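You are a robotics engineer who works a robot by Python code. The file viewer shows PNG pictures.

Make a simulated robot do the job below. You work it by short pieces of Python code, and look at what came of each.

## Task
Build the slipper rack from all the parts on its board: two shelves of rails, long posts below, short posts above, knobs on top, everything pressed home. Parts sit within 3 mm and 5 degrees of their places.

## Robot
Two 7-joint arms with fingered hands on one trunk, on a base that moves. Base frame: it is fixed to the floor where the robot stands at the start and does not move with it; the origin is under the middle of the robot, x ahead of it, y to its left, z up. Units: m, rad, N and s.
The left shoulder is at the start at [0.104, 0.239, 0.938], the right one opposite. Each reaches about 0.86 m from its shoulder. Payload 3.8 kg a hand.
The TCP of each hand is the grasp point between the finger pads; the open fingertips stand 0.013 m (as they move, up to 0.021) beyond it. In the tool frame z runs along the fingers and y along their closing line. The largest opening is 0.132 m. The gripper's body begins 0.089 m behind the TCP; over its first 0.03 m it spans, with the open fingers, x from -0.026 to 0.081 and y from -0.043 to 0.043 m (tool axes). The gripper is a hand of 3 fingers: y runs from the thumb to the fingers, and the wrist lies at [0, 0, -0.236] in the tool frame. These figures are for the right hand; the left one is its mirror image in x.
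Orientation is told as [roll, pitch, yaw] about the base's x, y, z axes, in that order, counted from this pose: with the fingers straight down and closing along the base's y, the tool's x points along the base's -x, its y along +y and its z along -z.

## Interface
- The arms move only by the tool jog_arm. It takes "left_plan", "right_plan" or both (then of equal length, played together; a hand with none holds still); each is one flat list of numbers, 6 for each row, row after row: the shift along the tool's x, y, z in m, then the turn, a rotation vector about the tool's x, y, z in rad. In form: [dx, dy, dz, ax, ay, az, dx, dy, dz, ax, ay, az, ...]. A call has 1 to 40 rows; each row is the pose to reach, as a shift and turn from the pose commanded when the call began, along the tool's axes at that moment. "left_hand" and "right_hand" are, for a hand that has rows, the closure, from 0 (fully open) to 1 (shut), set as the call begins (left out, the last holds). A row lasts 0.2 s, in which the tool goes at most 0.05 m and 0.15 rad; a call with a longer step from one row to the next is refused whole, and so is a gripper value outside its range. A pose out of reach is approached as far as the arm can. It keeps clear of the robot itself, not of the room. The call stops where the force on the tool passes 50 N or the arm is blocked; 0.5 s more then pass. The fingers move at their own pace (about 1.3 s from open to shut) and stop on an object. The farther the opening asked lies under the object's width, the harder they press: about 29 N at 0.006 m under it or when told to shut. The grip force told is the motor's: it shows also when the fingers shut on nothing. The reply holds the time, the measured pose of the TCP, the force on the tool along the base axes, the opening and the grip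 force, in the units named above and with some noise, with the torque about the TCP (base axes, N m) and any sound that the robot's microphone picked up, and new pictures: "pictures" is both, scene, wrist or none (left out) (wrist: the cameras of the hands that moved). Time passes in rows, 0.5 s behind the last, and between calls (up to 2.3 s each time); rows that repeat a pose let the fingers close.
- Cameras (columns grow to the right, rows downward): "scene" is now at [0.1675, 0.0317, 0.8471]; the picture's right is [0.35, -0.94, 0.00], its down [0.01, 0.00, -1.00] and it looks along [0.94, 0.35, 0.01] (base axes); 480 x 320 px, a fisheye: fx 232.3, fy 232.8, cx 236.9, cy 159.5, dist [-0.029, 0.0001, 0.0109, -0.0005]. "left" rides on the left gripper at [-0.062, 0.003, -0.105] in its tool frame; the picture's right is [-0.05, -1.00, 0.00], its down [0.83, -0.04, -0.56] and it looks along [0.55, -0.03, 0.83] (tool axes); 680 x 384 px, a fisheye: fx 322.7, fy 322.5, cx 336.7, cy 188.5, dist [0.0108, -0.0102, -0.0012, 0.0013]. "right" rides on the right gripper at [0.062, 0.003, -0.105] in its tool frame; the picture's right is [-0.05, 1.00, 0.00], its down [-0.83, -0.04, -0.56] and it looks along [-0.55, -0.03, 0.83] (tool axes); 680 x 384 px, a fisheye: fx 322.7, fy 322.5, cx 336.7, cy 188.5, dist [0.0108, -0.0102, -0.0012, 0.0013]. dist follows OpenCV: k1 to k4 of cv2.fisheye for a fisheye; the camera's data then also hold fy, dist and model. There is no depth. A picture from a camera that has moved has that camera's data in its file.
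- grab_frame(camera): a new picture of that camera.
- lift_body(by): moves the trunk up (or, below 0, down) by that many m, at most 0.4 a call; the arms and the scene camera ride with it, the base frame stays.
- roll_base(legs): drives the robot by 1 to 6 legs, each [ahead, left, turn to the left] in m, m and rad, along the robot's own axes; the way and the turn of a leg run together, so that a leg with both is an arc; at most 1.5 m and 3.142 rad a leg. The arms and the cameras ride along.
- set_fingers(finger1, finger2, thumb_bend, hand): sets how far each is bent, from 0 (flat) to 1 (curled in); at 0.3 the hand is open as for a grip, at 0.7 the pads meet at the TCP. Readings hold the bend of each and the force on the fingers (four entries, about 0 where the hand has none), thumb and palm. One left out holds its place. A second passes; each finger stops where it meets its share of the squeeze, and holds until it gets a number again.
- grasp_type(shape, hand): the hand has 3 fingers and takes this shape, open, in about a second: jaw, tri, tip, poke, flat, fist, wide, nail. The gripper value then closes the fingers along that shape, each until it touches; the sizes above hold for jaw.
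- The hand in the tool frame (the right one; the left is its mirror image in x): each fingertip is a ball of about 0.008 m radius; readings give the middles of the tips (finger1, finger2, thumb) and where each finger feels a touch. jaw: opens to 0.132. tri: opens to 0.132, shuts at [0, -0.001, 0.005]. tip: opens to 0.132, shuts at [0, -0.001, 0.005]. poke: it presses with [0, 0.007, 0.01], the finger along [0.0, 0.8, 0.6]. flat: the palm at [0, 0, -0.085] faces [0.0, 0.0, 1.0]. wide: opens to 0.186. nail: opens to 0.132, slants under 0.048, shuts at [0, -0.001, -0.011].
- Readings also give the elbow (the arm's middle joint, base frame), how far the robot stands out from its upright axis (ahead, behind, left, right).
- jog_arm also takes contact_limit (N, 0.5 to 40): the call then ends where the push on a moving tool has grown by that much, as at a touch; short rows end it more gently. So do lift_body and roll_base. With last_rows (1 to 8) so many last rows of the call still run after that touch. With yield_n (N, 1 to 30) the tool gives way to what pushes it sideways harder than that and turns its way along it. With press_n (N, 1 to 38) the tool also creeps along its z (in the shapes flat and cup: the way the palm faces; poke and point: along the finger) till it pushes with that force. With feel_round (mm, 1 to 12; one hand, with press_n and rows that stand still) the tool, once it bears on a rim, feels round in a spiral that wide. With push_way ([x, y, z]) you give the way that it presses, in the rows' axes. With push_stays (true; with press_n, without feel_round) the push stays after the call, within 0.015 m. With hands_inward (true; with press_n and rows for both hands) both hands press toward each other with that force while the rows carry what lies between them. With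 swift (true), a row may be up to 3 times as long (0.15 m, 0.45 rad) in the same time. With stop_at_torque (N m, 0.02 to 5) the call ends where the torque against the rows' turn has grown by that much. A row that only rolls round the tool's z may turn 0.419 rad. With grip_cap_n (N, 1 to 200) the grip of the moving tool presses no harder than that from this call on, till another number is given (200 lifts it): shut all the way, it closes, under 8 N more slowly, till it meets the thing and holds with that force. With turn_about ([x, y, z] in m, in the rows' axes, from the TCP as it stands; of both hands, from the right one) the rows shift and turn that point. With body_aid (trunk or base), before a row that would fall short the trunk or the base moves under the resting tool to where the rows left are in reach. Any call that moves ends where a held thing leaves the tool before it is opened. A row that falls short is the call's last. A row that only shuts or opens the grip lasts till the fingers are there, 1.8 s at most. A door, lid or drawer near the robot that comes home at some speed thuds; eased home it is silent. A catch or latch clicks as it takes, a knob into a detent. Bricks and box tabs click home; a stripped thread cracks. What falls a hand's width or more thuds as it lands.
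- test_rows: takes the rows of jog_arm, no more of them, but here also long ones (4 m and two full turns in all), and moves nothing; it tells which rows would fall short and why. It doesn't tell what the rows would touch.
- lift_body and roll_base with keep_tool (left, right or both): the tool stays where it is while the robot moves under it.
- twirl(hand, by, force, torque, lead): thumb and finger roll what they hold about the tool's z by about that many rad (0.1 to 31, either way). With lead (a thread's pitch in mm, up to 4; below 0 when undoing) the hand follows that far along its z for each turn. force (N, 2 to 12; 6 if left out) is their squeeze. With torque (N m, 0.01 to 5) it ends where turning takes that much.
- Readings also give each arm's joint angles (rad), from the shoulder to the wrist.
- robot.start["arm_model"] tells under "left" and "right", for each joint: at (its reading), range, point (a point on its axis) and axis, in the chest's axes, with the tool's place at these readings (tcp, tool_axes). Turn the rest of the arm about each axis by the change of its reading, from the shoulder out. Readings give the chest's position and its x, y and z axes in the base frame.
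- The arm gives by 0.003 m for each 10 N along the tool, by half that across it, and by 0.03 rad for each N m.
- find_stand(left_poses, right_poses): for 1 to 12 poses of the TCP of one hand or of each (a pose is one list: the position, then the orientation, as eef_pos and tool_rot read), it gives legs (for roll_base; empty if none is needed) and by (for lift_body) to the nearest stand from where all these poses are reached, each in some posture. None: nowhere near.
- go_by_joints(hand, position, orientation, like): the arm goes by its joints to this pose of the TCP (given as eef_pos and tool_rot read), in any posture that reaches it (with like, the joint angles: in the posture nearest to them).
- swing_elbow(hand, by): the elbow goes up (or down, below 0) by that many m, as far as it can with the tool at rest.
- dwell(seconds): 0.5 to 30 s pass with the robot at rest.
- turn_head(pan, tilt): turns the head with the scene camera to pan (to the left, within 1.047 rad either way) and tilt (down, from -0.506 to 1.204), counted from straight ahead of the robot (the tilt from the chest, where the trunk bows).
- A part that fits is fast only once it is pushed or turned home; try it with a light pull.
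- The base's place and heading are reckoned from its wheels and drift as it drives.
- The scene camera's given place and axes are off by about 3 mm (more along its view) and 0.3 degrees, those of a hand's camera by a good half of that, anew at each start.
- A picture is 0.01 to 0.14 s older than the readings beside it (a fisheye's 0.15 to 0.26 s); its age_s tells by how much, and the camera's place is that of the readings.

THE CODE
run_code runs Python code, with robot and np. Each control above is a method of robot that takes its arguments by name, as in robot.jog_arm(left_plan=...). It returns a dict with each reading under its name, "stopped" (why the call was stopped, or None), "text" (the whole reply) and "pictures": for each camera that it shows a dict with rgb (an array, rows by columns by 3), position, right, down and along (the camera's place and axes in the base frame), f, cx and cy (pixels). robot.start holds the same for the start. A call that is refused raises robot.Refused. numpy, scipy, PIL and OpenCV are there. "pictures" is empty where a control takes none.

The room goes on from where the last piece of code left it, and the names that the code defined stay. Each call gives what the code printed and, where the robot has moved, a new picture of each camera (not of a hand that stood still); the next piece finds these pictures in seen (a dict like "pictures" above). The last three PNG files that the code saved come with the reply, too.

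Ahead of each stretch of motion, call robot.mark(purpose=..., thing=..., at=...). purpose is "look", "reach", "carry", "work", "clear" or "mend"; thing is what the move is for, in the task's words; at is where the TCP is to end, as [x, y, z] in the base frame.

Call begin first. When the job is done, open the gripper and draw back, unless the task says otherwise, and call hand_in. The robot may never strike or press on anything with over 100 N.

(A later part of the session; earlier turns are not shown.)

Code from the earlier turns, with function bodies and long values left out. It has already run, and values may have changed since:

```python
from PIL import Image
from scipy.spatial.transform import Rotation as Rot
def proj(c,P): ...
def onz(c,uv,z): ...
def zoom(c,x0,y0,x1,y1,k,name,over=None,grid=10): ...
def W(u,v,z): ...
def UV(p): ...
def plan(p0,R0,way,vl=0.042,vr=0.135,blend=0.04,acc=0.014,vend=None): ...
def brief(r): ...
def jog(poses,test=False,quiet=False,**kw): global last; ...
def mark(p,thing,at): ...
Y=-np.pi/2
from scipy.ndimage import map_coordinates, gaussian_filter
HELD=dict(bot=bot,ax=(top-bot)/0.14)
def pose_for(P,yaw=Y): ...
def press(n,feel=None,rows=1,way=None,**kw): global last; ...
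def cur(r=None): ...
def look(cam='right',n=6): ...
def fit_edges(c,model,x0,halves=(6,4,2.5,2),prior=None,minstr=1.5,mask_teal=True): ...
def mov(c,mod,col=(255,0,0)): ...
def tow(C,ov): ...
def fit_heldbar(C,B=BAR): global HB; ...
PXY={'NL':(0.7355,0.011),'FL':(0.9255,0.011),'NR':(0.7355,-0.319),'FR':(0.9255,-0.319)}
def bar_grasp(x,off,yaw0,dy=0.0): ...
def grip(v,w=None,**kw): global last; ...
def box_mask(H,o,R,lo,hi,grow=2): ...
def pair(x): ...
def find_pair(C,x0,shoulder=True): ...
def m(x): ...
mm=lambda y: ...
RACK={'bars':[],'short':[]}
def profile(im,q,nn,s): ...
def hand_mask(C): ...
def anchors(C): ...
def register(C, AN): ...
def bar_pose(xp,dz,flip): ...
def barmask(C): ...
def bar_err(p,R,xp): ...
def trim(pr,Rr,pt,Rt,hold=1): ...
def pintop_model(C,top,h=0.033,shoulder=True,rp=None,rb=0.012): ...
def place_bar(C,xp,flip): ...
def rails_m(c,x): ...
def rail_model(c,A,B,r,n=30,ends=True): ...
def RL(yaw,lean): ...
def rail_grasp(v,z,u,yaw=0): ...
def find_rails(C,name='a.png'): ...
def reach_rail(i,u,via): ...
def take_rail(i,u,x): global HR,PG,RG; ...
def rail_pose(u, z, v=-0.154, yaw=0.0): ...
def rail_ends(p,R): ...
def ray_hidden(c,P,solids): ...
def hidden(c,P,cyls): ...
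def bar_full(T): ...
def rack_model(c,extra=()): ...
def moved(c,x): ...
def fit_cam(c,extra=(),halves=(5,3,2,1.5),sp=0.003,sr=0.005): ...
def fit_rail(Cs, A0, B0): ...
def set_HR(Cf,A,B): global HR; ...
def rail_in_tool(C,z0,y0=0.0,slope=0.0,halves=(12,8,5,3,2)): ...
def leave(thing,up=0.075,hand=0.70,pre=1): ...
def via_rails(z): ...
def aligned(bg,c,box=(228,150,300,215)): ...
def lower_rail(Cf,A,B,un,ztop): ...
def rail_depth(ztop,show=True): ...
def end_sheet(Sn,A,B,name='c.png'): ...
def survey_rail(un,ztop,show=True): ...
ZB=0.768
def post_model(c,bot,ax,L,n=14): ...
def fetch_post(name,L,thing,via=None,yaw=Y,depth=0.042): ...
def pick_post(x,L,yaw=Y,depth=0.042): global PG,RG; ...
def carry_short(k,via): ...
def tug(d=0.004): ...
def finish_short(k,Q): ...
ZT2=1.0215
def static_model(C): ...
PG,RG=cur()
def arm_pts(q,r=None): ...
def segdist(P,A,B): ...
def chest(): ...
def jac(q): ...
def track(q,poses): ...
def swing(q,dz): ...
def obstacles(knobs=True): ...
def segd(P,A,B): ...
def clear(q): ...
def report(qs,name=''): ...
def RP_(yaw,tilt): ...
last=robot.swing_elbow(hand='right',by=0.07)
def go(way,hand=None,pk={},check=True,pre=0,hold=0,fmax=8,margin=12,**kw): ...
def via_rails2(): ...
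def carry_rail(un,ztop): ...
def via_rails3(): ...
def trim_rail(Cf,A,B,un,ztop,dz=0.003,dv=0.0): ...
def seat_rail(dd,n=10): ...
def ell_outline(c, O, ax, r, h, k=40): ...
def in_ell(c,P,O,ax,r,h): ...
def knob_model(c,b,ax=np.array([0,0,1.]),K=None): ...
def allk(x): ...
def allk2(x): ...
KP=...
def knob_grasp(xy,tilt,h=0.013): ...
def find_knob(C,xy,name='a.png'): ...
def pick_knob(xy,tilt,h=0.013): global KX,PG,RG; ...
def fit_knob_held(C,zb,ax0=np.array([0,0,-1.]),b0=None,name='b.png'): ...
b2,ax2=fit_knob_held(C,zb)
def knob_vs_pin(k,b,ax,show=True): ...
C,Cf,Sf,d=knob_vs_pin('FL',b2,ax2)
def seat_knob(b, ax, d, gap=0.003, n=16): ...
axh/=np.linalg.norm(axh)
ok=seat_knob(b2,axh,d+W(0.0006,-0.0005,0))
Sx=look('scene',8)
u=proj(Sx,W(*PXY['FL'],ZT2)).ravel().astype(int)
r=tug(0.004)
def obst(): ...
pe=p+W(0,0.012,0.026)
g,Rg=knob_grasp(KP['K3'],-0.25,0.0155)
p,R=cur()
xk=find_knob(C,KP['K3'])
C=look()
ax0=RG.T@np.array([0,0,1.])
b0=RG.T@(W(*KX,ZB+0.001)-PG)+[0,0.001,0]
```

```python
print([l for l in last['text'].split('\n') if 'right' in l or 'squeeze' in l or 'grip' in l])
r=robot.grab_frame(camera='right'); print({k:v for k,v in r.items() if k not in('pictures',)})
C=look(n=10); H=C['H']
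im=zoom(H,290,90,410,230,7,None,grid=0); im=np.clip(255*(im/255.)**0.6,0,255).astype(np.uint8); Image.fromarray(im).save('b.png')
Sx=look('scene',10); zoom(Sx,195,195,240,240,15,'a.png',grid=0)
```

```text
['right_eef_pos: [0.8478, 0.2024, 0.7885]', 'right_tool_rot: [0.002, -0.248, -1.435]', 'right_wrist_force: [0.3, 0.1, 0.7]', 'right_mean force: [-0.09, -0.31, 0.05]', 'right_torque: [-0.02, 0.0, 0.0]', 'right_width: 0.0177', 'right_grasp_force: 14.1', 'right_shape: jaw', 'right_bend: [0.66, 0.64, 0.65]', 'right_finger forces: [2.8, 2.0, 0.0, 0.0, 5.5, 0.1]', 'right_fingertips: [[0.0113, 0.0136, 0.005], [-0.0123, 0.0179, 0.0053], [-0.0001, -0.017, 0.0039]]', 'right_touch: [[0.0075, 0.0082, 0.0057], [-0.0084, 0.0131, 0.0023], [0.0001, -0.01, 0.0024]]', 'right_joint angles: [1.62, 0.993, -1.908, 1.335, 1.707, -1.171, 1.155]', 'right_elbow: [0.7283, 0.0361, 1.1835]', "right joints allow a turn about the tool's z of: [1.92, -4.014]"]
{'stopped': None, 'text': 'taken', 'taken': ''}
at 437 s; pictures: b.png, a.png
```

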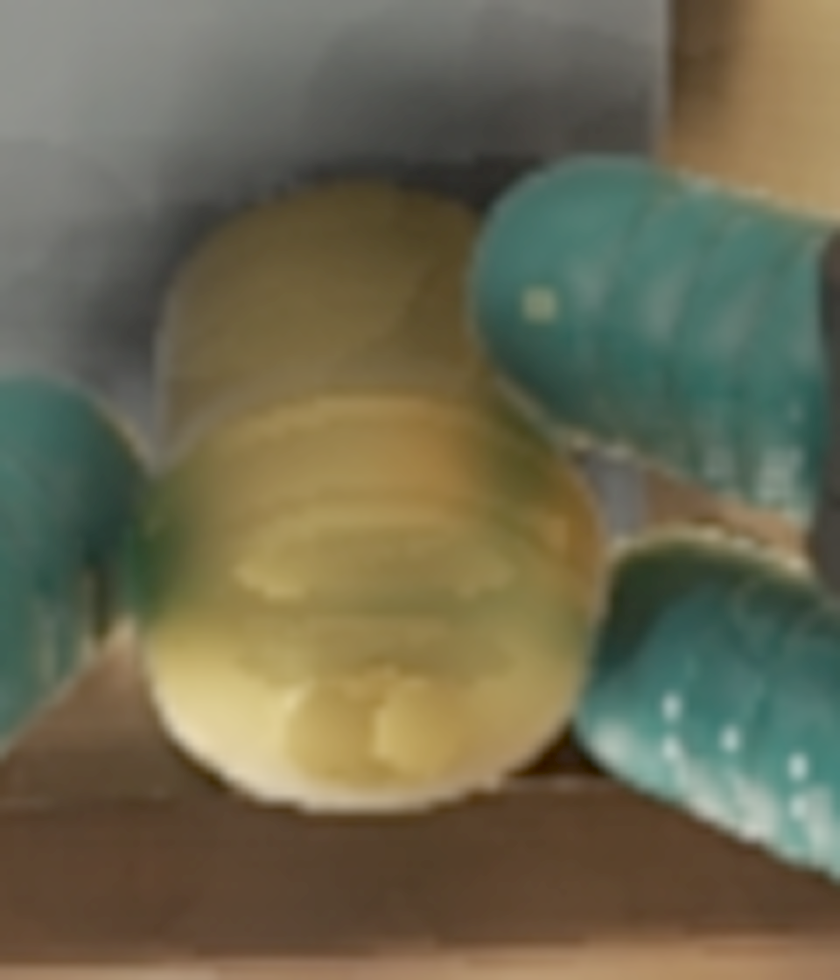

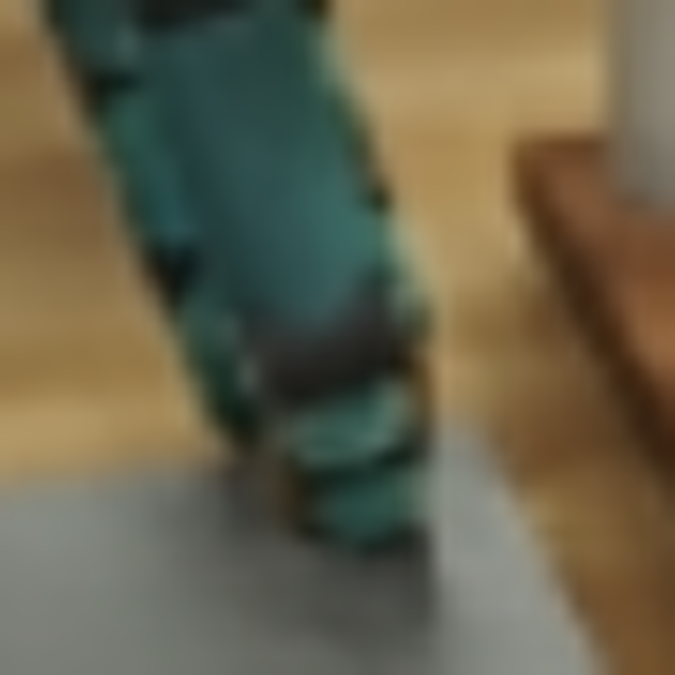

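```python
last=robot.dwell(seconds=0.5); print(brief(last),last['right_fingertips'],last['right_finger forces'],last['right_touch'])
```

```text
stop=None uvz=[0.8663 0.0827 0.7879] rpy=[ 0.    -0.248 -1.573] F=[-0.8, 0.5, 0.6] T=[0.0, -0.02, -0.01] w=0.0169 g=20.5 q=[1.618, 0.991, -1.908, 1.335, 1.707, -1.171, 1.155] [[0.0113, 0.0136, 0.005], [-0.012, 0.0167, 0.0041], [0.0, -0.0153, 0.0035]] [8.5, 7.9, 0.0, 0.0, 16.8, 0.0] [[0.0077, 0.0095, 0.0054], [-0.0086, 0.0131, 0.0023], [0.0, -0.0094, 0.0031]]
at 438 s; pictures: scene
```

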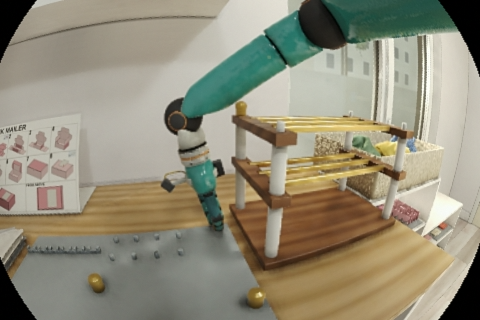

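```python
def pose_knob(P,b,Rk): return P-Rk@b,Rk
pin=W(*PXY['FR'],ZT2+0.002); b=b0.copy()
ph,Rh=pose_knob(pin+[0,0,0.011],b,RP_(Y,-0.25)); print(UV(ph))
mark('carry','knob',ph-[0,0,0.011])
go([(PG-RG[:,2]*0.15,RG,0.06),(W(0.85,0.115,1.07),Rh,0.07),(W(0.86,-0.03,1.075),Rh,0.06),(ph+W(-0.008,0.035,0.012),Rh,0.03),(ph,Rh)],pre=1,hold=2,pk=dict(acc=0.01,vend=0.007),margin=10)
print(last['right_fingertips'],last['right_finger forces'])
C=look(); b2,ax2=fit_knob_held(C,None,ax0,b0)
C,Cf,Sf,d=knob_vs_pin('FR',b2,ax2)
```

```text
[ 0.9221 -0.3174  1.0546]
clearance {'upper': 124, 'elbow': 78, 'fore': 42, 'body': 38, 'cam': 26, 'knuck': 48}
test: 25 every row is in reach
stop=None uvz=[ 0.9236 -0.3147  1.056 ] rpy=[ 0.    -0.254 -1.57 ] F=[-0.6, 0.6, -0.3] T=[0.0, 0.0, -0.01] w=0.016 g=20.3 q=[1.953, 1.745, -1.943, 1.023, 1.707, -1.571, 0.113] ['right_mean force: [0.21, 0.1, 0.11]']
[[0.0113, 0.0136, 0.005], [-0.0125, 0.0169, 0.004], [-0.0002, -0.0155, 0.0043]] [9.3, 9.8, 0.0, 0.0, 17.5, 0.1]
fit n 35 med 0.15 inl 0.89
held bot mm [ 1.4695  2.734  18.8107] tilt [0.1259 0.0434]
fit n 256 med 0.32 inl 0.89
cam shift [-0.243   0.0705 -1.1641] [1.0514 0.5718 4.3786]
fit n 626 med 0.23 inl 0.94
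cam shift [ 0.1391 -1.9738 -0.725 ] [-2.9041  2.9335  0.0452]
knob bottom vs pin top mm: read [ 0.5  0.7 16.1] by rack fit [ 0.5  0.9 14.8]
at 443 s; pictures: scene, right, b.png, a.png
```

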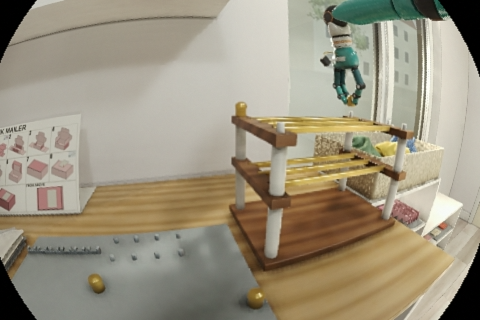

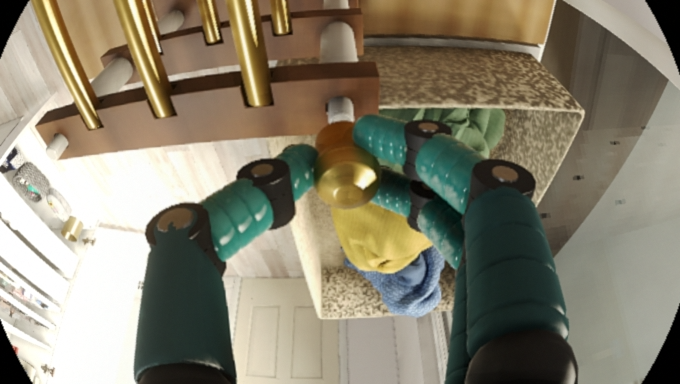

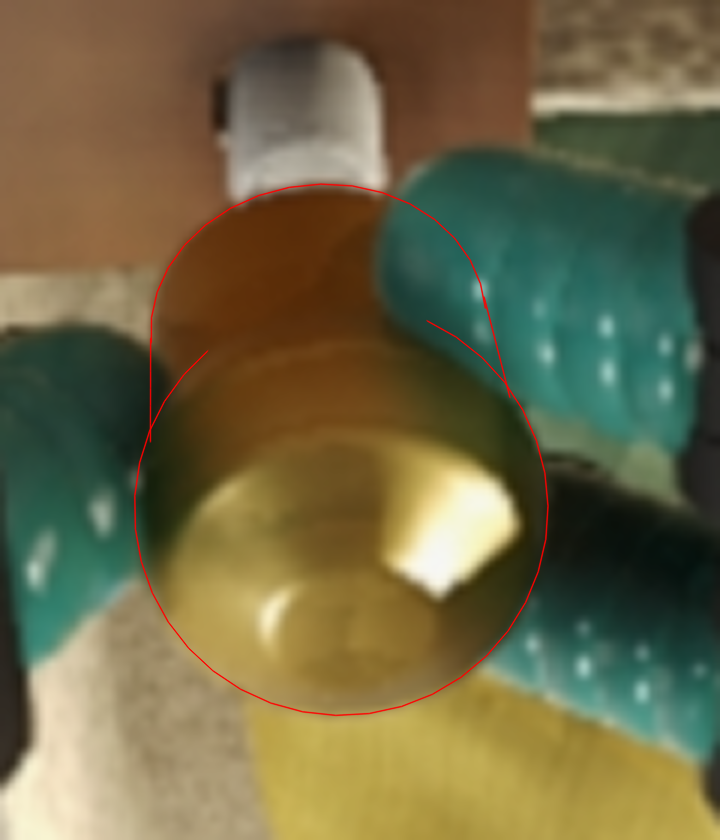

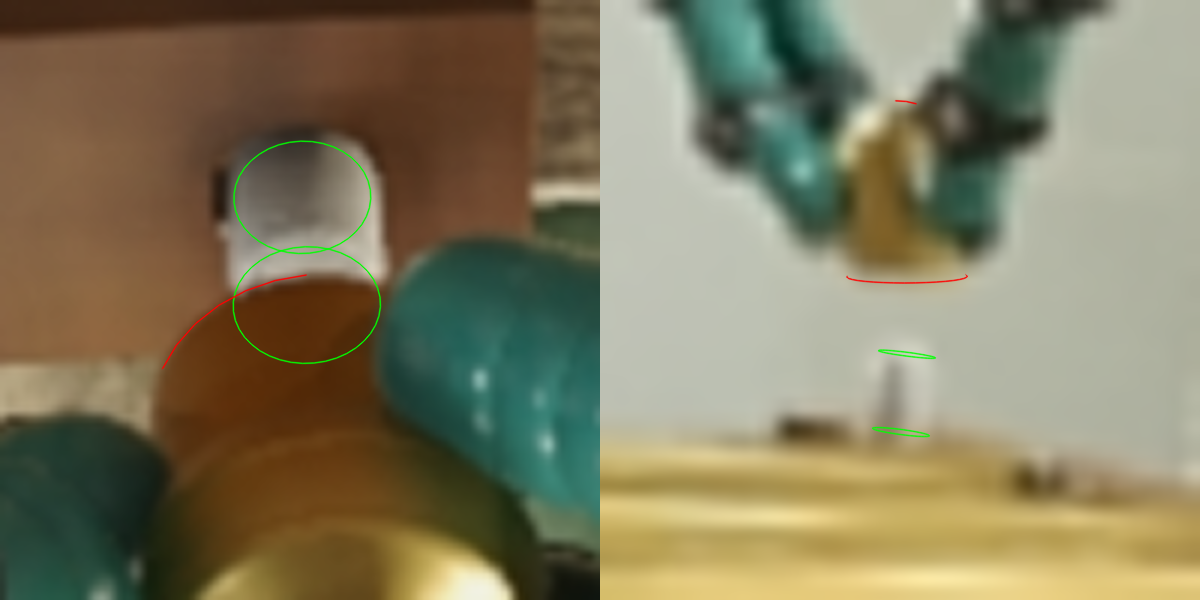

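```python
axh=ax0+0.88*(ax2-ax0); axh[1]=0.03; axh/=np.linalg.norm(axh); print(axh)
ok=seat_knob(b2,axh,d+W(0,-0.0005,0.001)); print(ok,last['right_fingertips'],last['right_finger forces'])
Sx=look('scene',8); u=proj(Sx,W(*PXY['FR'],ZT2)).ravel().astype(int); zoom(Sx,u[0]-25,u[1]-22,u[0]+25,u[1]+20,15,'a.png',grid=0)
C=look(); zoom(C,270,80,430,230,5,'b.png',grid=0)
```

```text
[-0.1374  0.03   -0.9901]
test: 4 every row is in reach
stop=None uvz=[ 0.9223 -0.3186  1.0456] rpy=[ 0.036 -0.139 -1.574] F=[-0.2, 0.7, -1.8] T=[0.03, 0.01, 0.02] w=0.016 g=20.2 q=[1.913, 1.791, -1.927, 1.004, 1.817, -1.506, 0.047] []
3.3 s stop=stopped in row 1 (right hand): it sank and bears again, or is held from two sides; the commanded pose is now the measured one uvz=[ 0.9235 -0.3163  1.0256] rpy=[ 0.04  -0.133 -1.571] F=[-2.4, -1.3, 4.3] T=[0.08, 0.07, 0.03] w=0.0165 g=29.5 q=[1.859, 1.789, -1.927, 1.023, 1.848, -1.45, 0.056] ['right_mean force: [0.26, 0.19, 4.58]', 'the right tool went since the first touch: [0.0008, 0.0005, -0.0015]', 'heard: snap']
settled uvz=[ 0.9233 -0.3177  1.0266] rpy=[ 0.039  -0.1329 -1.5695]
went down 0.0191 of 0.018
time_s: 447.2
left_eef_pos: [0.2682, 0.6168, 1.3117]
left_tool_rot: [0.004, -0.001, 0.646]
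left_wrist_force: [0.1, 0.9, 0.6]
left_mean force: [0.0, -0.08, -0.02]
left_torque: [0.02, -0.02, 0.0]
left_width: 0.1321
left_grasp_force: 0.1
left_shape: jaw
left_bend: [0.3, 0.3, 0.3]
left_finger forces: [0.0, 0.0, 0.0, 0.0, 0.0, 0.1]
left_fingertips: [[-0.0126, 0.0735, 0.0048], [0.012, 0.0744, 0.0047], [-0.0002, -0.0753, 0.0038]]
left_joint angles: [0.293, 2.449, 0.463, 1.597, -0.611, 1.918, -1.094]
left_elbow: [0.0056, 0.5568, 1.4233]
right_eef_pos: [0.9582, -0.1863, 1.0256]
right_tool_rot: [0.04, -
True [[0.0119, 0.0139, 0.0041], [-0.0113, 0.0164, 0.0038], [-0.0005, -0.0139, 0.0032]] [15.5, 15.8, 0.0, 0.1, 29.4, 0.0]
at 447 s; pictures: scene, right, a.png, b.png
```

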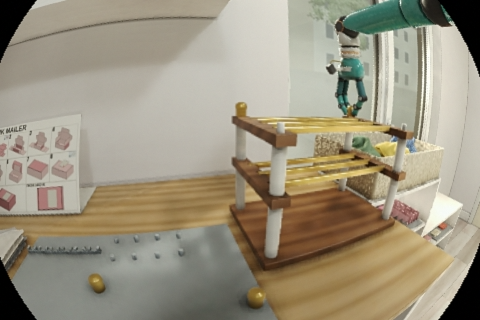

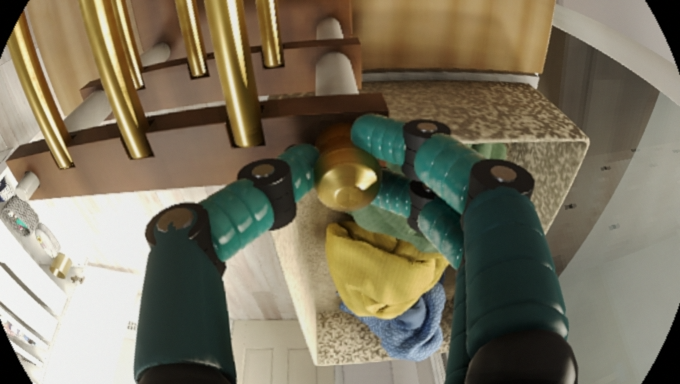

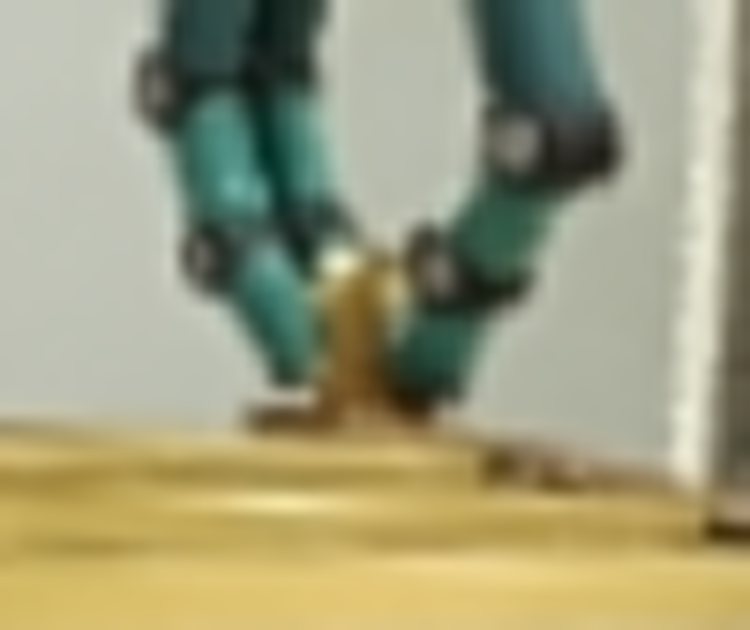

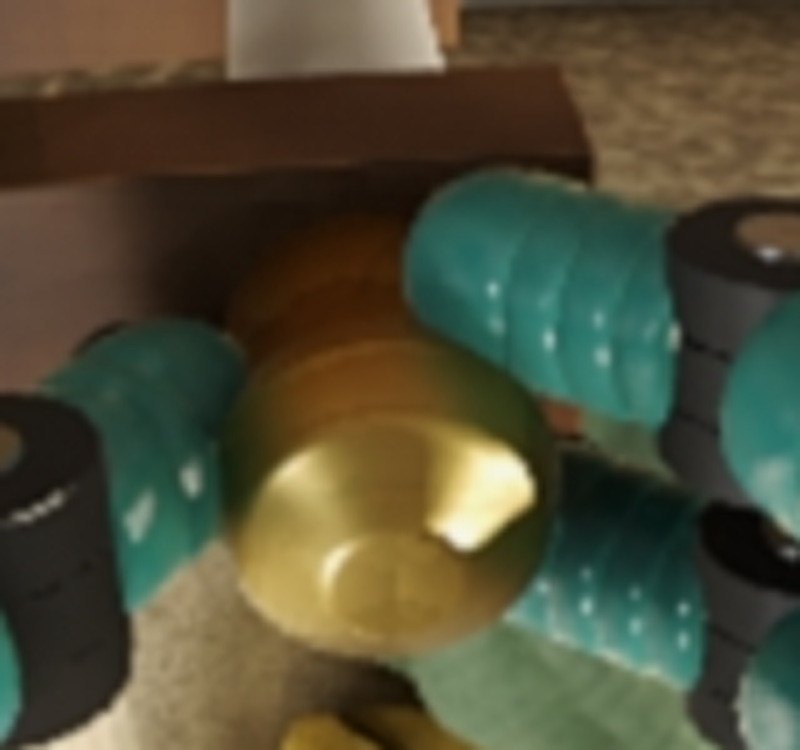

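```python
r=tug(0.004); assert r['right_mean force'][2]<-1.5
RACK['knobs'].append('FR'); OB=obst()
p,R=cur(); pe=p+W(0,0.012,0.036); mark('clear','knob',pe); go([(pe,R)],hand=0.73,pre=1,pk=dict(vend=0.035))
g,Rg=knob_grasp(KP['K4']+[0.001,0.001],0,0.0135)
mark('reach','knob',g)
p,R=cur()
go([(p+W(-0.01,0.04,0.01),R,0.03),(W(0.82,0.04,1.07),Rg,0.08),(W(0.73,0.29,0.97),Rg,0.10),(g+[0,0,0.04],Rg)],hold=2,pk=dict(acc=0.012,vend=0.007),margin=10)
C=look(); xk=find_knob(C,KP['K4'])
```

```text
stop=None uvz=[ 0.9243 -0.3171  1.0263] rpy=[ 0.039 -0.133 -1.571] F=[-1.4, 0.2, -5.9] T=[0.03, 0.05, -0.02] w=0.0155 g=28.7 q=[1.859, 1.787, -1.925, 1.018, 1.848, -1.454, 0.052] ['right_mean force: [-2.27, 1.26, -5.26]']
rose -0.0002
test: 4 every row is in reach
stop=None uvz=[ 0.9256 -0.306   1.0642] rpy=[ 0.041 -0.134 -1.571] F=[0.2, 0.0, 0.7] T=[0.02, -0.02, -0.01] w=0.0365 g=0.0 q=[1.927, 1.78, -1.862, 1.007, 1.782, -1.564, 0.073] []
clearance {'upper': 135, 'elbow': 134, 'fore': 95, 'body': 91, 'cam': 118, 'knuck': 75}
test: 26 every row is in reach
stop=None uvz=[0.7114 0.3296 0.827 ] rpy=[ 0.001 -0.001 -1.569] F=[0.2, -1.0, -0.3] T=[-0.02, -0.03, -0.03] w=0.0365 g=0.3 q=[1.796, 0.62, -1.834, 1.482, 1.747, -1.052, 1.67] ['right_mean force: [-0.08, -0.11, 0.23]']
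fit n 31 med 0.44 inl 0.65
knob [0.716  0.3245] shift mm [ 1.9516 -1.5337]
at 456 s; pictures: scene, right, a.png
```

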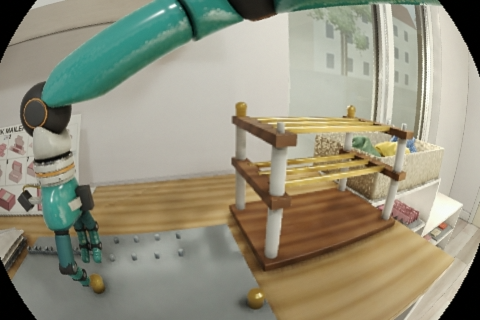

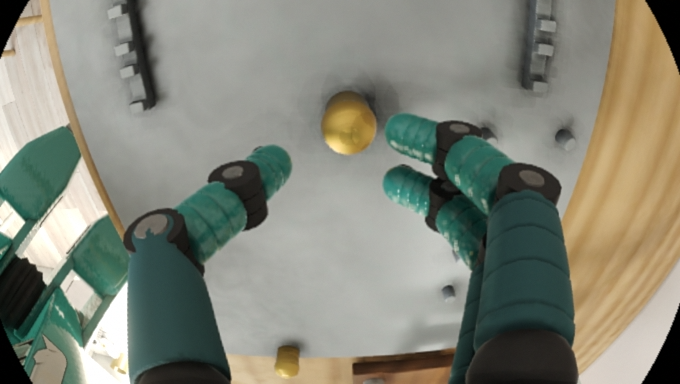

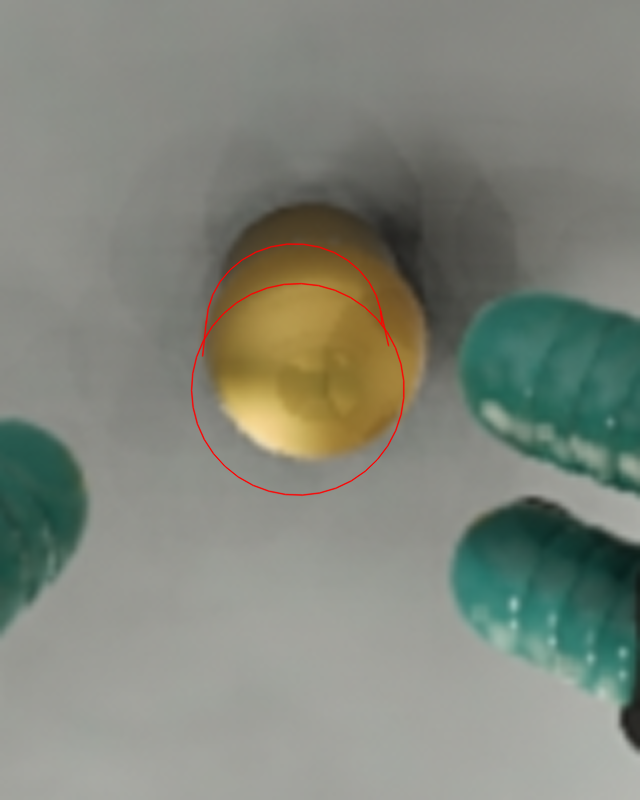

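```python
def find_knob(C,xy,name='a.png'):
    im=gaussian_filter(C['rgb'].astype(float),(1,1,0)); M=((im[...,0]-im[...,2])/(im[...,0]+10)>0.25)&(im[...,1]>0.68*im[...,0])&(im[...,1]<1.0*im[...,0])
    u=proj(C,W(*xy,ZB+0.017)).ravel(); yy,xx=np.mgrid[:M.shape[0],:M.shape[1]]; M&=(xx-u[0])**2+(yy-u[1])**2<48**2
    x0=UV(onz(C,[xx[M].mean(),yy[M].mean()],ZB+0.017).ravel())[:2]; print('blob',x0)
    x=fit_edges(C,lambda x:knob_model(C,W(x[0],x[1],ZB)),x0,halves=(7,5,3,2)); print('knob',x,'shift mm',(x-xy)*1000)
    if name: zoom(C,270,40,430,240,4,name,mov(C,knob_model(C,W(*x,ZB))),grid=0)
    return x
xk=find_knob(C,KP['K4']); print(UV(C['p']))
```

```text
blob [0.7185 0.33  ]
fit n 66 med 0.45 inl 0.73
knob [0.7183 0.33  ] shift mm [4.2625 3.978 ]
[0.7124 0.3285 0.8271]
at 456 s; pictures: a.png
```

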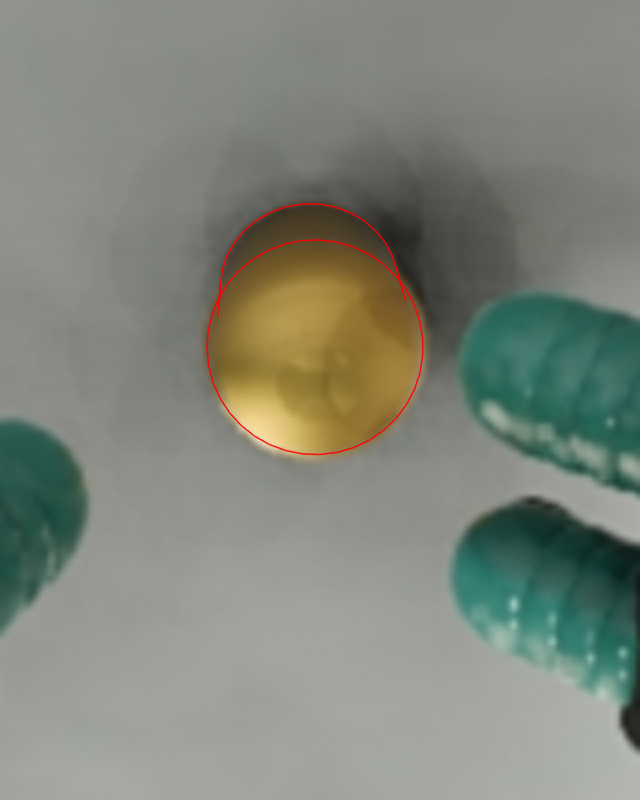

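```python
pick_knob(xk-[0.0008,0],0,0.0135)
C=look(); ax0=RG.T@np.array([0,0,1.]); b0=np.array([0.0008,0.0035,0.016])
b,ax=fit_knob_held(C,None,ax0,b0,name=None)
assert abs(b[0])<0.004 and abs(b[1]-0.003)<0.003 and last['right_grasp_force']>12
axh=ax0+0.7*(ax-ax0); axh/=np.linalg.norm(axh); HELD.update(bot=b,ax=axh)
pin=W(*PXY['NR'],ZT2+0.002); ph,Rh=pose_for(pin+[0,0,0.011]); print(UV(ph))
mark('carry','knob',ph-[0,0,0.011])
go([(PG+[0,0,0.12],RG,0.06),(W(0.755,0.15,1.075),Rh,0.10),(W(0.765,0.0,1.075),Rh,0.06),(ph+W(0.003,0.035,0.014),Rh,0.03),(ph,Rh)],pre=1,hold=2,pk=dict(acc=0.01,vend=0.007),margin=10)
print(last['right_fingertips'],last['right_finger forces'])
C=look(); b2,ax2=fit_knob_held(C,None,ax0,b0)
C,Cf,Sf,d=knob_vs_pin('NR',b2,ax2)
```

```text
test: 6 every row is in reach
stop=None uvz=[0.7136 0.3296 0.786 ] rpy=[ 0.001 -0.001 -1.569] F=[-0.3, 0.4, -0.4] T=[0.02, -0.03, -0.01] w=0.0365 g=0.1 q=[1.721, 0.572, -1.847, 1.408, 1.703, -1.012, 1.655] []
blob [0.7166 0.3303]
fit n 65 med 0.31 inl 0.8
knob [0.7165 0.3296] shift mm [-0.9984 -0.366 ]
offset in tool mm [ 1.2113  0.5461 -0.2581]
stop=None uvz=[0.7138 0.3295 0.7862] rpy=[ 0.001 -0.001 -1.569] F=[-0.2, 0.0, 1.1] T=[-0.01, 0.0, 0.03] w=0.0163 g=28.6 q=[1.723, 0.572, -1.847, 1.408, 1.703, -1.012, 1.655] [[0.0122, 0.0166, 0.0056], [-0.0121, 0.0165, 0.0045], [-0.0003, -0.0132, 0.0026]] [13.5, 13.7, 0.1, 0.1, 25.7, 0.0] ['right_mean force: [0.16, 0.03, 0.13]']
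[0.7141 0.3284 0.7864]
fit n 37 med 0.2 inl 0.95
held bot mm [ 1.7113  3.9297 15.9371] tilt [0.0108 0.0422]
[ 0.7311 -0.3208  1.0503]
clearance {'upper': 115, 'elbow': 115, 'fore': 134, 'body': 93, 'cam': 117, 'knuck': 72}
test: 28 every row is in reach
stop=None uvz=[ 0.729  -0.3205  1.0483] rpy=[ 0.028  0.007 -1.578] F=[-0.3, 0.6, -0.5] T=[-0.02, -0.01, 0.03] w=0.0164 g=29.4 q=[1.958, 2.452, -1.719, 1.785, 1.752, -1.667, 0.236] ['right_mean force: [-0.2, 0.02, -0.07]']
[[0.0121, 0.016, 0.0042], [-0.0115, 0.0151, 0.0045], [-0.0003, -0.0132, 0.0026]] [14.1, 14.3, 0.1, 0.0, 25.1, 0.1]
fit n 36 med 0.25 inl 0.92
held bot mm [ 1.6351  4.5137 15.9439] tilt [0.0065 0.0113]
fit n 207 med 0.26 inl 0.91
cam shift [ 1.5759 -1.8445 -1.5219] [3.4472 7.5238 6.1577]
fit n 607 med 0.25 inl 0.95
cam shift [-0.1937 -1.6365 -0.8023] [-2.8452  2.6163  0.0707]
knob bottom vs pin top mm: read [-1.3  0.1 10.8] by rack fit [-0.2 -1.3  9.1]
at 465 s; pictures: scene, right, b.png, a.png
```

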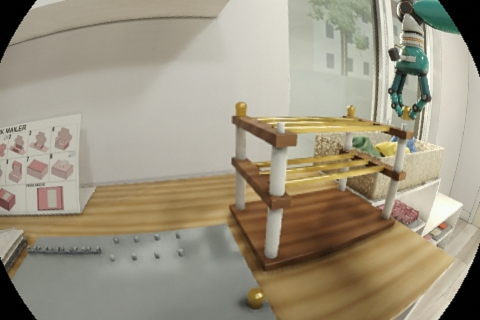

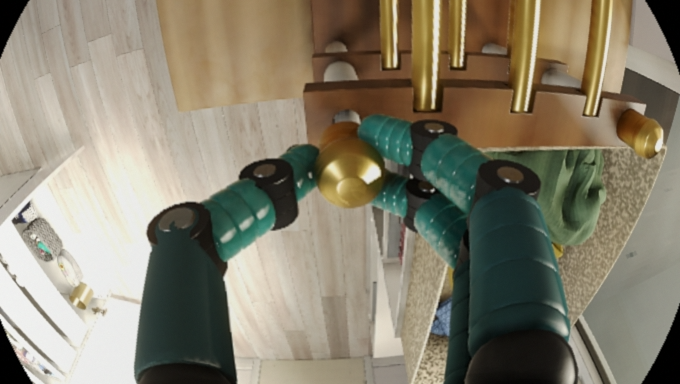

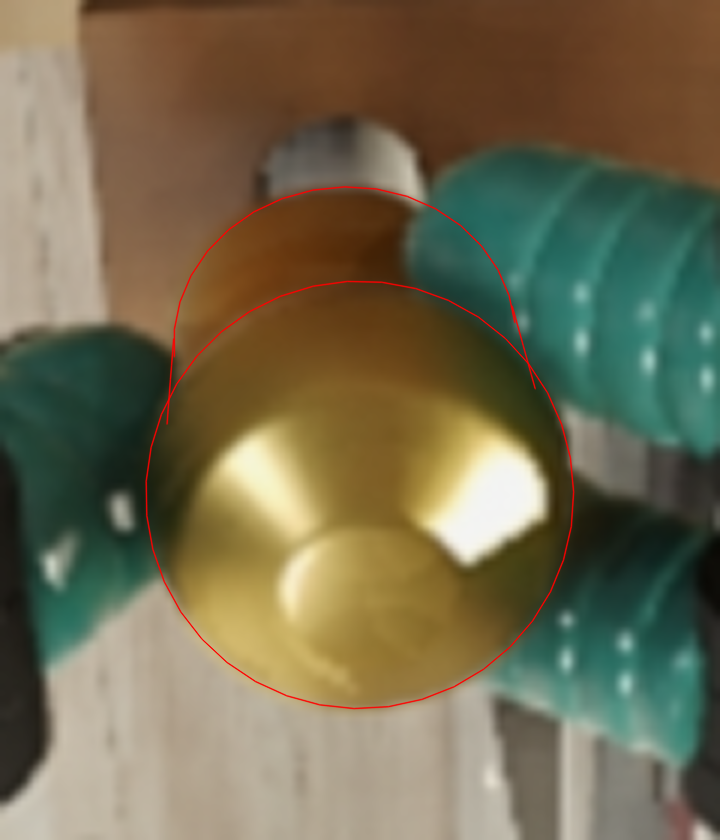

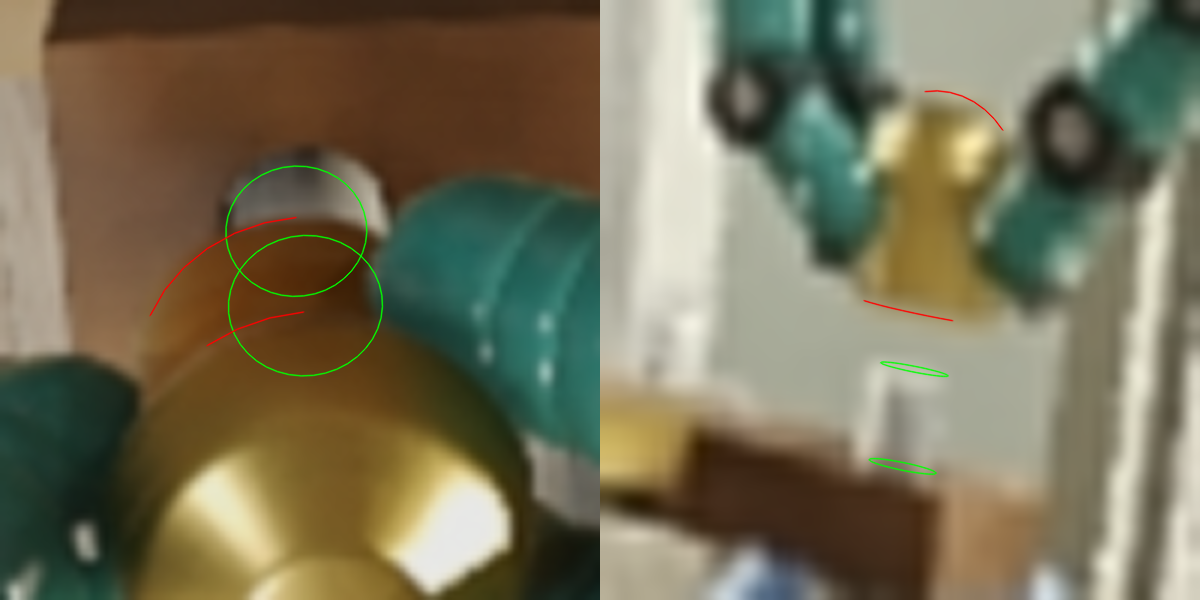

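```python
axh=np.array([0.005,0.025,-1.]); axh/=np.linalg.norm(axh)
ok=seat_knob(b2,axh,d+W(-0.0007,-0.0005,0)); print(ok,last['right_fingertips'],last['right_finger forces'])
Sx=look('scene',8); u=proj(Sx,W(*PXY['NR'],ZT2)).ravel().astype(int); zoom(Sx,u[0]-25,u[1]-22,u[0]+25,u[1]+20,15,'a.png',grid=0)
```

```text
test: 3 every row is in reach
stop=None uvz=[ 0.7295 -0.3184  1.0414] rpy=[ 0.028  0.006 -1.578] F=[-0.5, -1.1, -0.2] T=[0.0, 0.03, -0.01] w=0.0164 g=28.5 q=[1.955, 2.454, -1.738, 1.798, 1.751, -1.644, 0.241] []
3.9 s stop=stopped in row 1 (right hand): it sank and bears again, or is held from two sides; the commanded pose is now the measured one uvz=[ 0.7315 -0.3175  1.025 ] rpy=[ 0.035  0.005 -1.577] F=[0.3, 0.0, 4.3] T=[-0.03, 0.03, -0.02] w=0.0164 g=28.8 q=[1.941, 2.457, -1.784, 1.812, 1.738, -1.578, 0.241] ['right_mean force: [1.92, -0.72, 4.12]', 'the right tool went since the first touch: [0.0012, 0.0001, -0.001]', 'heard: snap']
settled uvz=[ 0.7318 -0.3183  1.0249] rpy=[ 0.0342  0.0051 -1.5749]
went down 0.0165 of 0.018
time_s: 470.0
left_eef_pos: [0.2672, 0.6179, 1.3097]
left_tool_rot: [0.004, -0.001, 0.646]
left_wrist_force: [1.4, 0.6, -0.1]
left_mean force: [0.0, -0.06, 0.13]
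left_torque: [-0.03, 0.01, 0.0]
left_width: 0.1321
left_grasp_force: 0.0
left_shape: jaw
left_bend: [0.3, 0.3, 0.3]
left_finger forces: [0.0, 0.1, 0.0, 0.0, 0.0, 0.0]
left_fingertips: [[-0.0126, 0.0735, 0.0048], [0.012, 0.0744, 0.0047], [-0.0002, -0.0753, 0.0038]]
left_joint angles: [0.291, 2.449, 0.463, 1.599, -0.611, 1.916, -1.096]
left_elbow: [0.0029, 0.5532, 1.424]
right_eef_pos: [0.7682, -0.2139, 1.025]
right_tool_rot: [0.035, 0.
True [[0.0118, 0.0149, 0.0034], [-0.0115, 0.0151, 0.0045], [0.0002, -0.0133, 0.0028]] [15.1, 16.2, 0.0, 0.0, 27.4, 0.0]
at 470 s; pictures: scene, right, a.png
```

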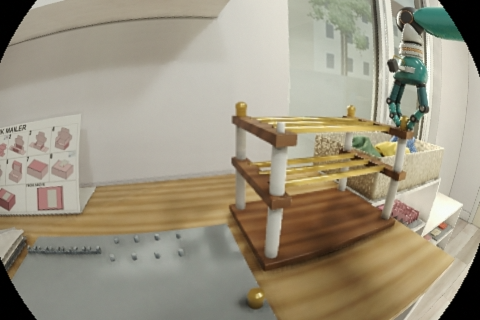

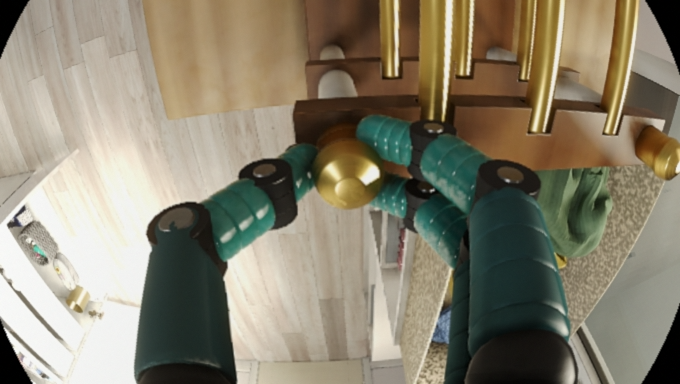

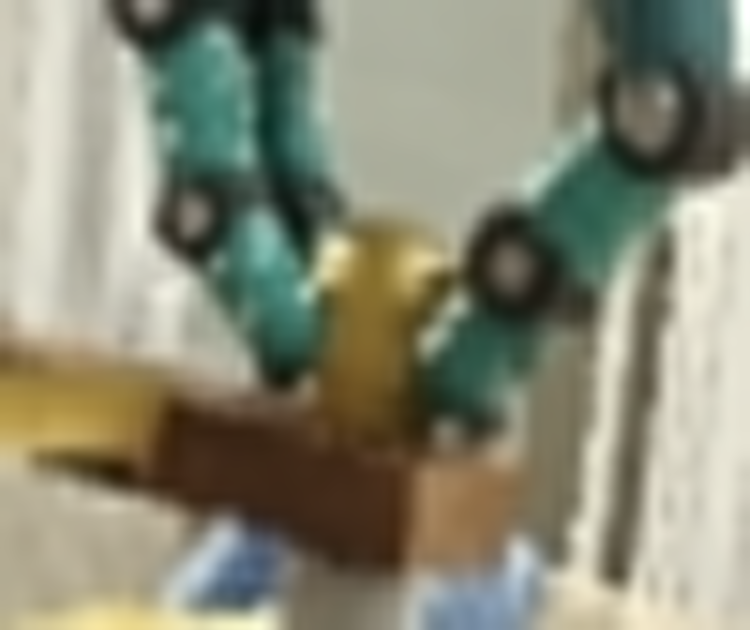

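```python
r=tug(0.004); assert r['right_mean force'][2]<-1.5
RACK['knobs'].append('NR'); OB=obst()
p,R=cur(); pe=p+W(0,0.012,0.036); mark('clear','knob',pe); go([(pe,R)],hand=0.73,pre=1,pk=dict(vend=0.035))
TL=-0.12
g,Rg=knob_grasp(KP['K1']+[0.001,0.001],TL,0.014)
p,R=cur()
way=[(p+W(0,0.04,0.008),R,0.03),(W(0.70,0.03,1.07),Rg,0.06),(W(0.648,0.125,1.0),Rg,0.06),(g-Rg[:,2]*0.11,Rg,0.04),(g-Rg[:,2]*0.04,Rg)]
ps=plan(p,R,way+[(g,Rg)]); m=report(track(last['right_joint angles'],ps),'K1'); okr=jog(ps,test=True)
if m>=20 and okr:
    mark('reach','knob',g)
    go(way,hold=2,pk=dict(acc=0.012,vend=0.007),margin=10)
    C=look(); xk=find_knob(C,KP['K1'])
```

```text
stop=None uvz=[ 0.7315 -0.3195  1.0247] rpy=[ 0.035  0.007 -1.576] F=[-1.4, 1.3, -5.3] T=[0.01, 0.09, 0.01] w=0.0161 g=29.4 q=[1.939, 2.456, -1.78, 1.81, 1.742, -1.583, 0.239] ['right_mean force: [-0.18, 0.79, -4.92]']
rose 0.0001
test: 4 every row is in reach
stop=None uvz=[ 0.7305 -0.307   1.062 ] rpy=[ 0.039  0.005 -1.577] F=[-0.3, 0.2, 0.3] T=[-0.03, -0.03, 0.01] w=0.0359 g=0.0 q=[1.923, 2.44, -1.658, 1.812, 1.778, -1.679, 0.274] []
K1 {'upper': 157, 'elbow': 69, 'fore': 29, 'body': 50, 'cam': 51, 'knuck': 41} joint margin 0.13 j 2 end q [ 1.49  1.2  -1.81  2.25  1.23 -1.16  1.94] elbow [ 0.71 -0.14  1.18]
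test: 19 every row is in reach
clearance {'upper': 178, 'elbow': 97, 'fore': 57, 'body': 56, 'cam': 55, 'knuck': 40}
test: 22 every row is in reach
stop=None uvz=[0.644  0.0812 0.8259] rpy=[ 0.003 -0.114 -1.573] F=[-0.7, 0.4, 0.4] T=[0.06, 0.0, 0.02] w=0.0359 g=0.1 q=[1.576, 1.253, -1.777, 2.304, 1.328, -1.199, 1.934] ['right_mean force: [0.12, 0.01, -0.08]']
blob [0.6452 0.0688]
fit n 31 med 0.53 inl 0.65
knob [0.6438 0.0679] shift mm [-0.151  -6.2659]
at 478 s; pictures: scene, right, a.png
```

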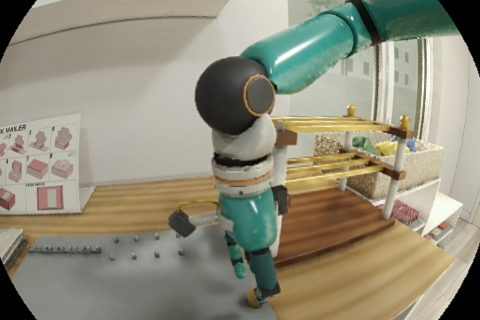

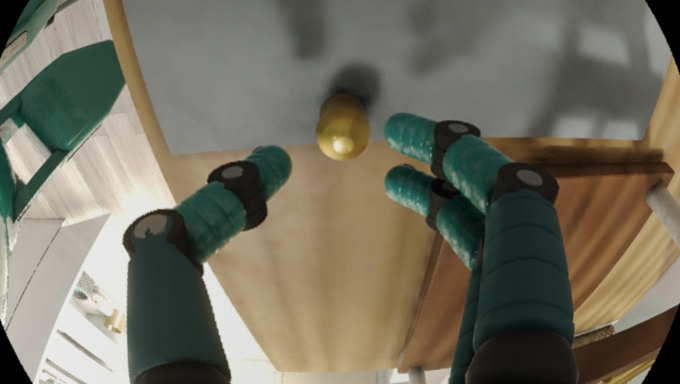

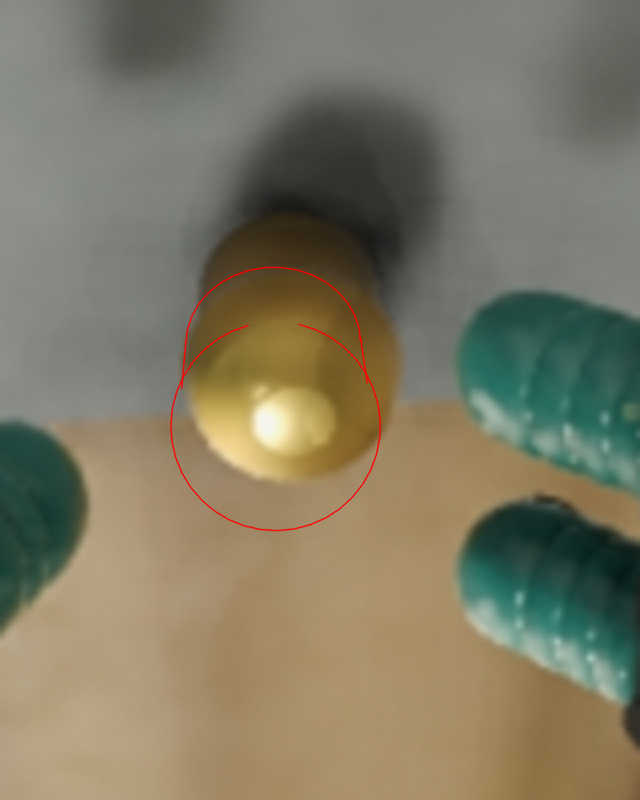

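```python
def find_knob(C,xy,name='a.png'):
    x=fit_edges(C,lambda x:knob_model(C,W(x[0],x[1],ZB)),xy,halves=(7,5,3,2)); print('knob',x,'shift mm',(x-xy)*1000)
    if name: zoom(C,270,40,430,240,4,name,mov(C,knob_model(C,W(*x,ZB))),grid=0)
    return x
xk=find_knob(C,np.array([0.6458,0.0755]))
g,Rg=knob_grasp(xk,TL,0.014); p,R=cur(); ps=plan(p,R,[(g,Rg)]); report(track(last['right_joint angles'],ps),'down'); print(UV(np.array(last['right_elbow'])))
```

```text
fit n 62 med 0.36 inl 0.92
knob [0.6462 0.0755] shift mm [ 0.3909 -0.0189]
down {'upper': 157, 'elbow': 70, 'fore': 29, 'body': 49, 'cam': 50, 'knuck': 41} joint margin 0.22 j 4 end q [ 1.5   1.21 -1.81  2.24  1.24 -1.15  1.94] elbow [ 0.71 -0.14  1.18]
[ 0.7147 -0.1435  1.2045]
at 478 s; pictures: a.png
```

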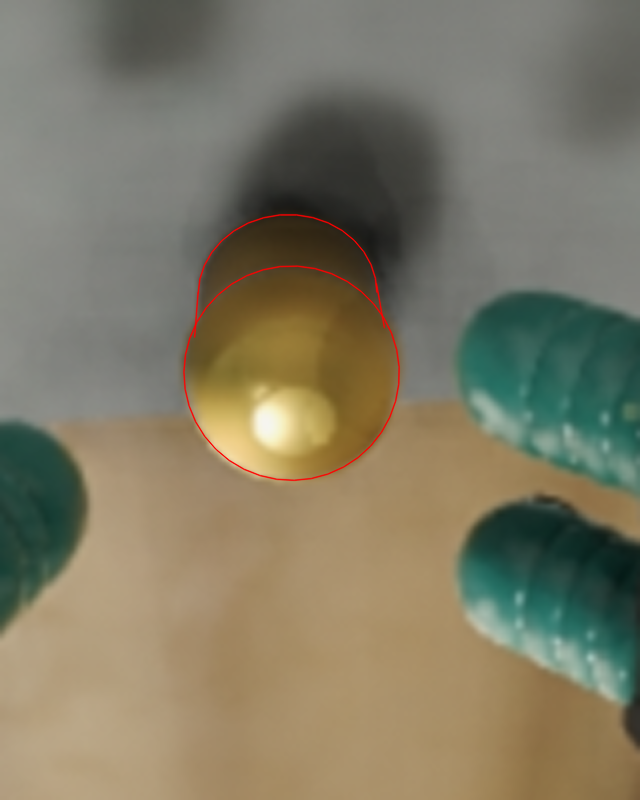

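```python
pick_knob(xk-[0.0004,0],TL,0.014)
C=look(); ax0=RG.T@np.array([0,0,1.]); b0=np.array([0.002,0.0035,0.0165])
b,ax=fit_knob_held(C,None,ax0,b0,name=None)
assert abs(b[0]-0.002)<0.005 and abs(b[1]-0.003)<0.003 and last['right_grasp_force']>10
axh=ax0+0.7*(ax-ax0); axh/=np.linalg.norm(axh); HELD.update(bot=b,ax=axh)
pin=W(*PXY['NL'],ZT2+0.002); ph,Rh=pose_for(pin+[0,0,0.012]); print(UV(ph))
mark('carry','knob',ph-[0,0,0.012])
go([(PG-RG[:,2]*0.12,RG,0.05),(W(0.665,0.105,1.068),Rh,0.06),(ph+W(-0.016,0.022,0.012),Rh,0.02),(ph,Rh)],pre=1,hold=2,pk=dict(acc=0.01,vend=0.007),margin=10)
print(last['right_fingertips'],last['right_finger forces'])
C=look(); b2,ax2=fit_knob_held(C,None,ax0,b0)
C,Cf,Sf,d=knob_vs_pin('NL',b2,ax2)
```

```text
test: 6 every row is in reach
stop=None uvz=[0.6444 0.0763 0.7873] rpy=[-0.001 -0.123 -1.565] F=[-0.1, 0.1, -0.3] T=[-0.03, 0.0, -0.01] w=0.0359 g=0.1 q=[1.504, 1.197, -1.827, 2.238, 1.239, -1.145, 1.939] []
fit n 60 med 0.41 inl 0.68
knob [0.6462 0.0756] shift mm [0.3615 0.1186]
offset in tool mm [0.3698 0.4474 0.273 ]
stop=None uvz=[0.6445 0.076  0.7875] rpy=[ 0.001 -0.123 -1.565] F=[-1.1, -0.8, 0.7] T=[-0.02, -0.01, 0.0] w=0.0148 g=20.2 q=[1.504, 1.199, -1.827, 2.239, 1.237, -1.145, 1.939] [[0.0125, 0.0138, 0.0055], [-0.0119, 0.0151, 0.0048], [0.0002, -0.0157, 0.0034]] [7.6, 6.9, 0.0, 0.1, 14.3, 0.0] ['right_mean force: [-0.3, 0.03, -0.26]']
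[0.6437 0.0756 0.7875]
fit n 39 med 0.26 inl 0.92
held bot mm [ 2.8237  1.1217 16.9346] tilt [ 0.0288 -0.0025]
[0.7344 0.0099 1.0526]
clearance {'upper': 160, 'elbow': 74, 'fore': 33, 'body': 50, 'cam': 51, 'knuck': 40}
test: 18 every row is in reach
stop=None uvz=[0.7343 0.0101 1.0533] rpy=[-0.003 -0.106 -1.576] F=[-0.6, 0.0, 0.0] T=[0.01, 0.03, 0.02] w=0.014 g=20.1 q=[1.913, 1.695, -1.515, 2.121, 1.887, -1.625, 1.318] ['right_mean force: [0.48, 0.14, 0.11]']
[[0.0125, 0.0138, 0.0055], [-0.0112, 0.014, 0.005], [-0.0005, -0.0146, 0.0027]] [12.4, 10.2, 0.1, 0.0, 19.9, 0.1]
fit n 35 med 0.24 inl 0.94
held bot mm [ 2.0499  2.2588 16.492 ] tilt [0.059  0.0493]
fit n 399 med 0.26 inl 0.88
cam shift [-3.6262 -0.7875 -3.2425] [-4.2783  0.1949  8.6462]
fit n 602 med 0.27 inl 0.95
cam shift [-0.0158 -1.8996 -0.4495] [-2.6383  3.5097  0.6646]
knob bottom vs pin top mm: read [ 1.7 -1.1 15.2] by rack fit [-1.4 -2.4 12.3]
at 485 s; pictures: scene, right, b.png, a.png
```

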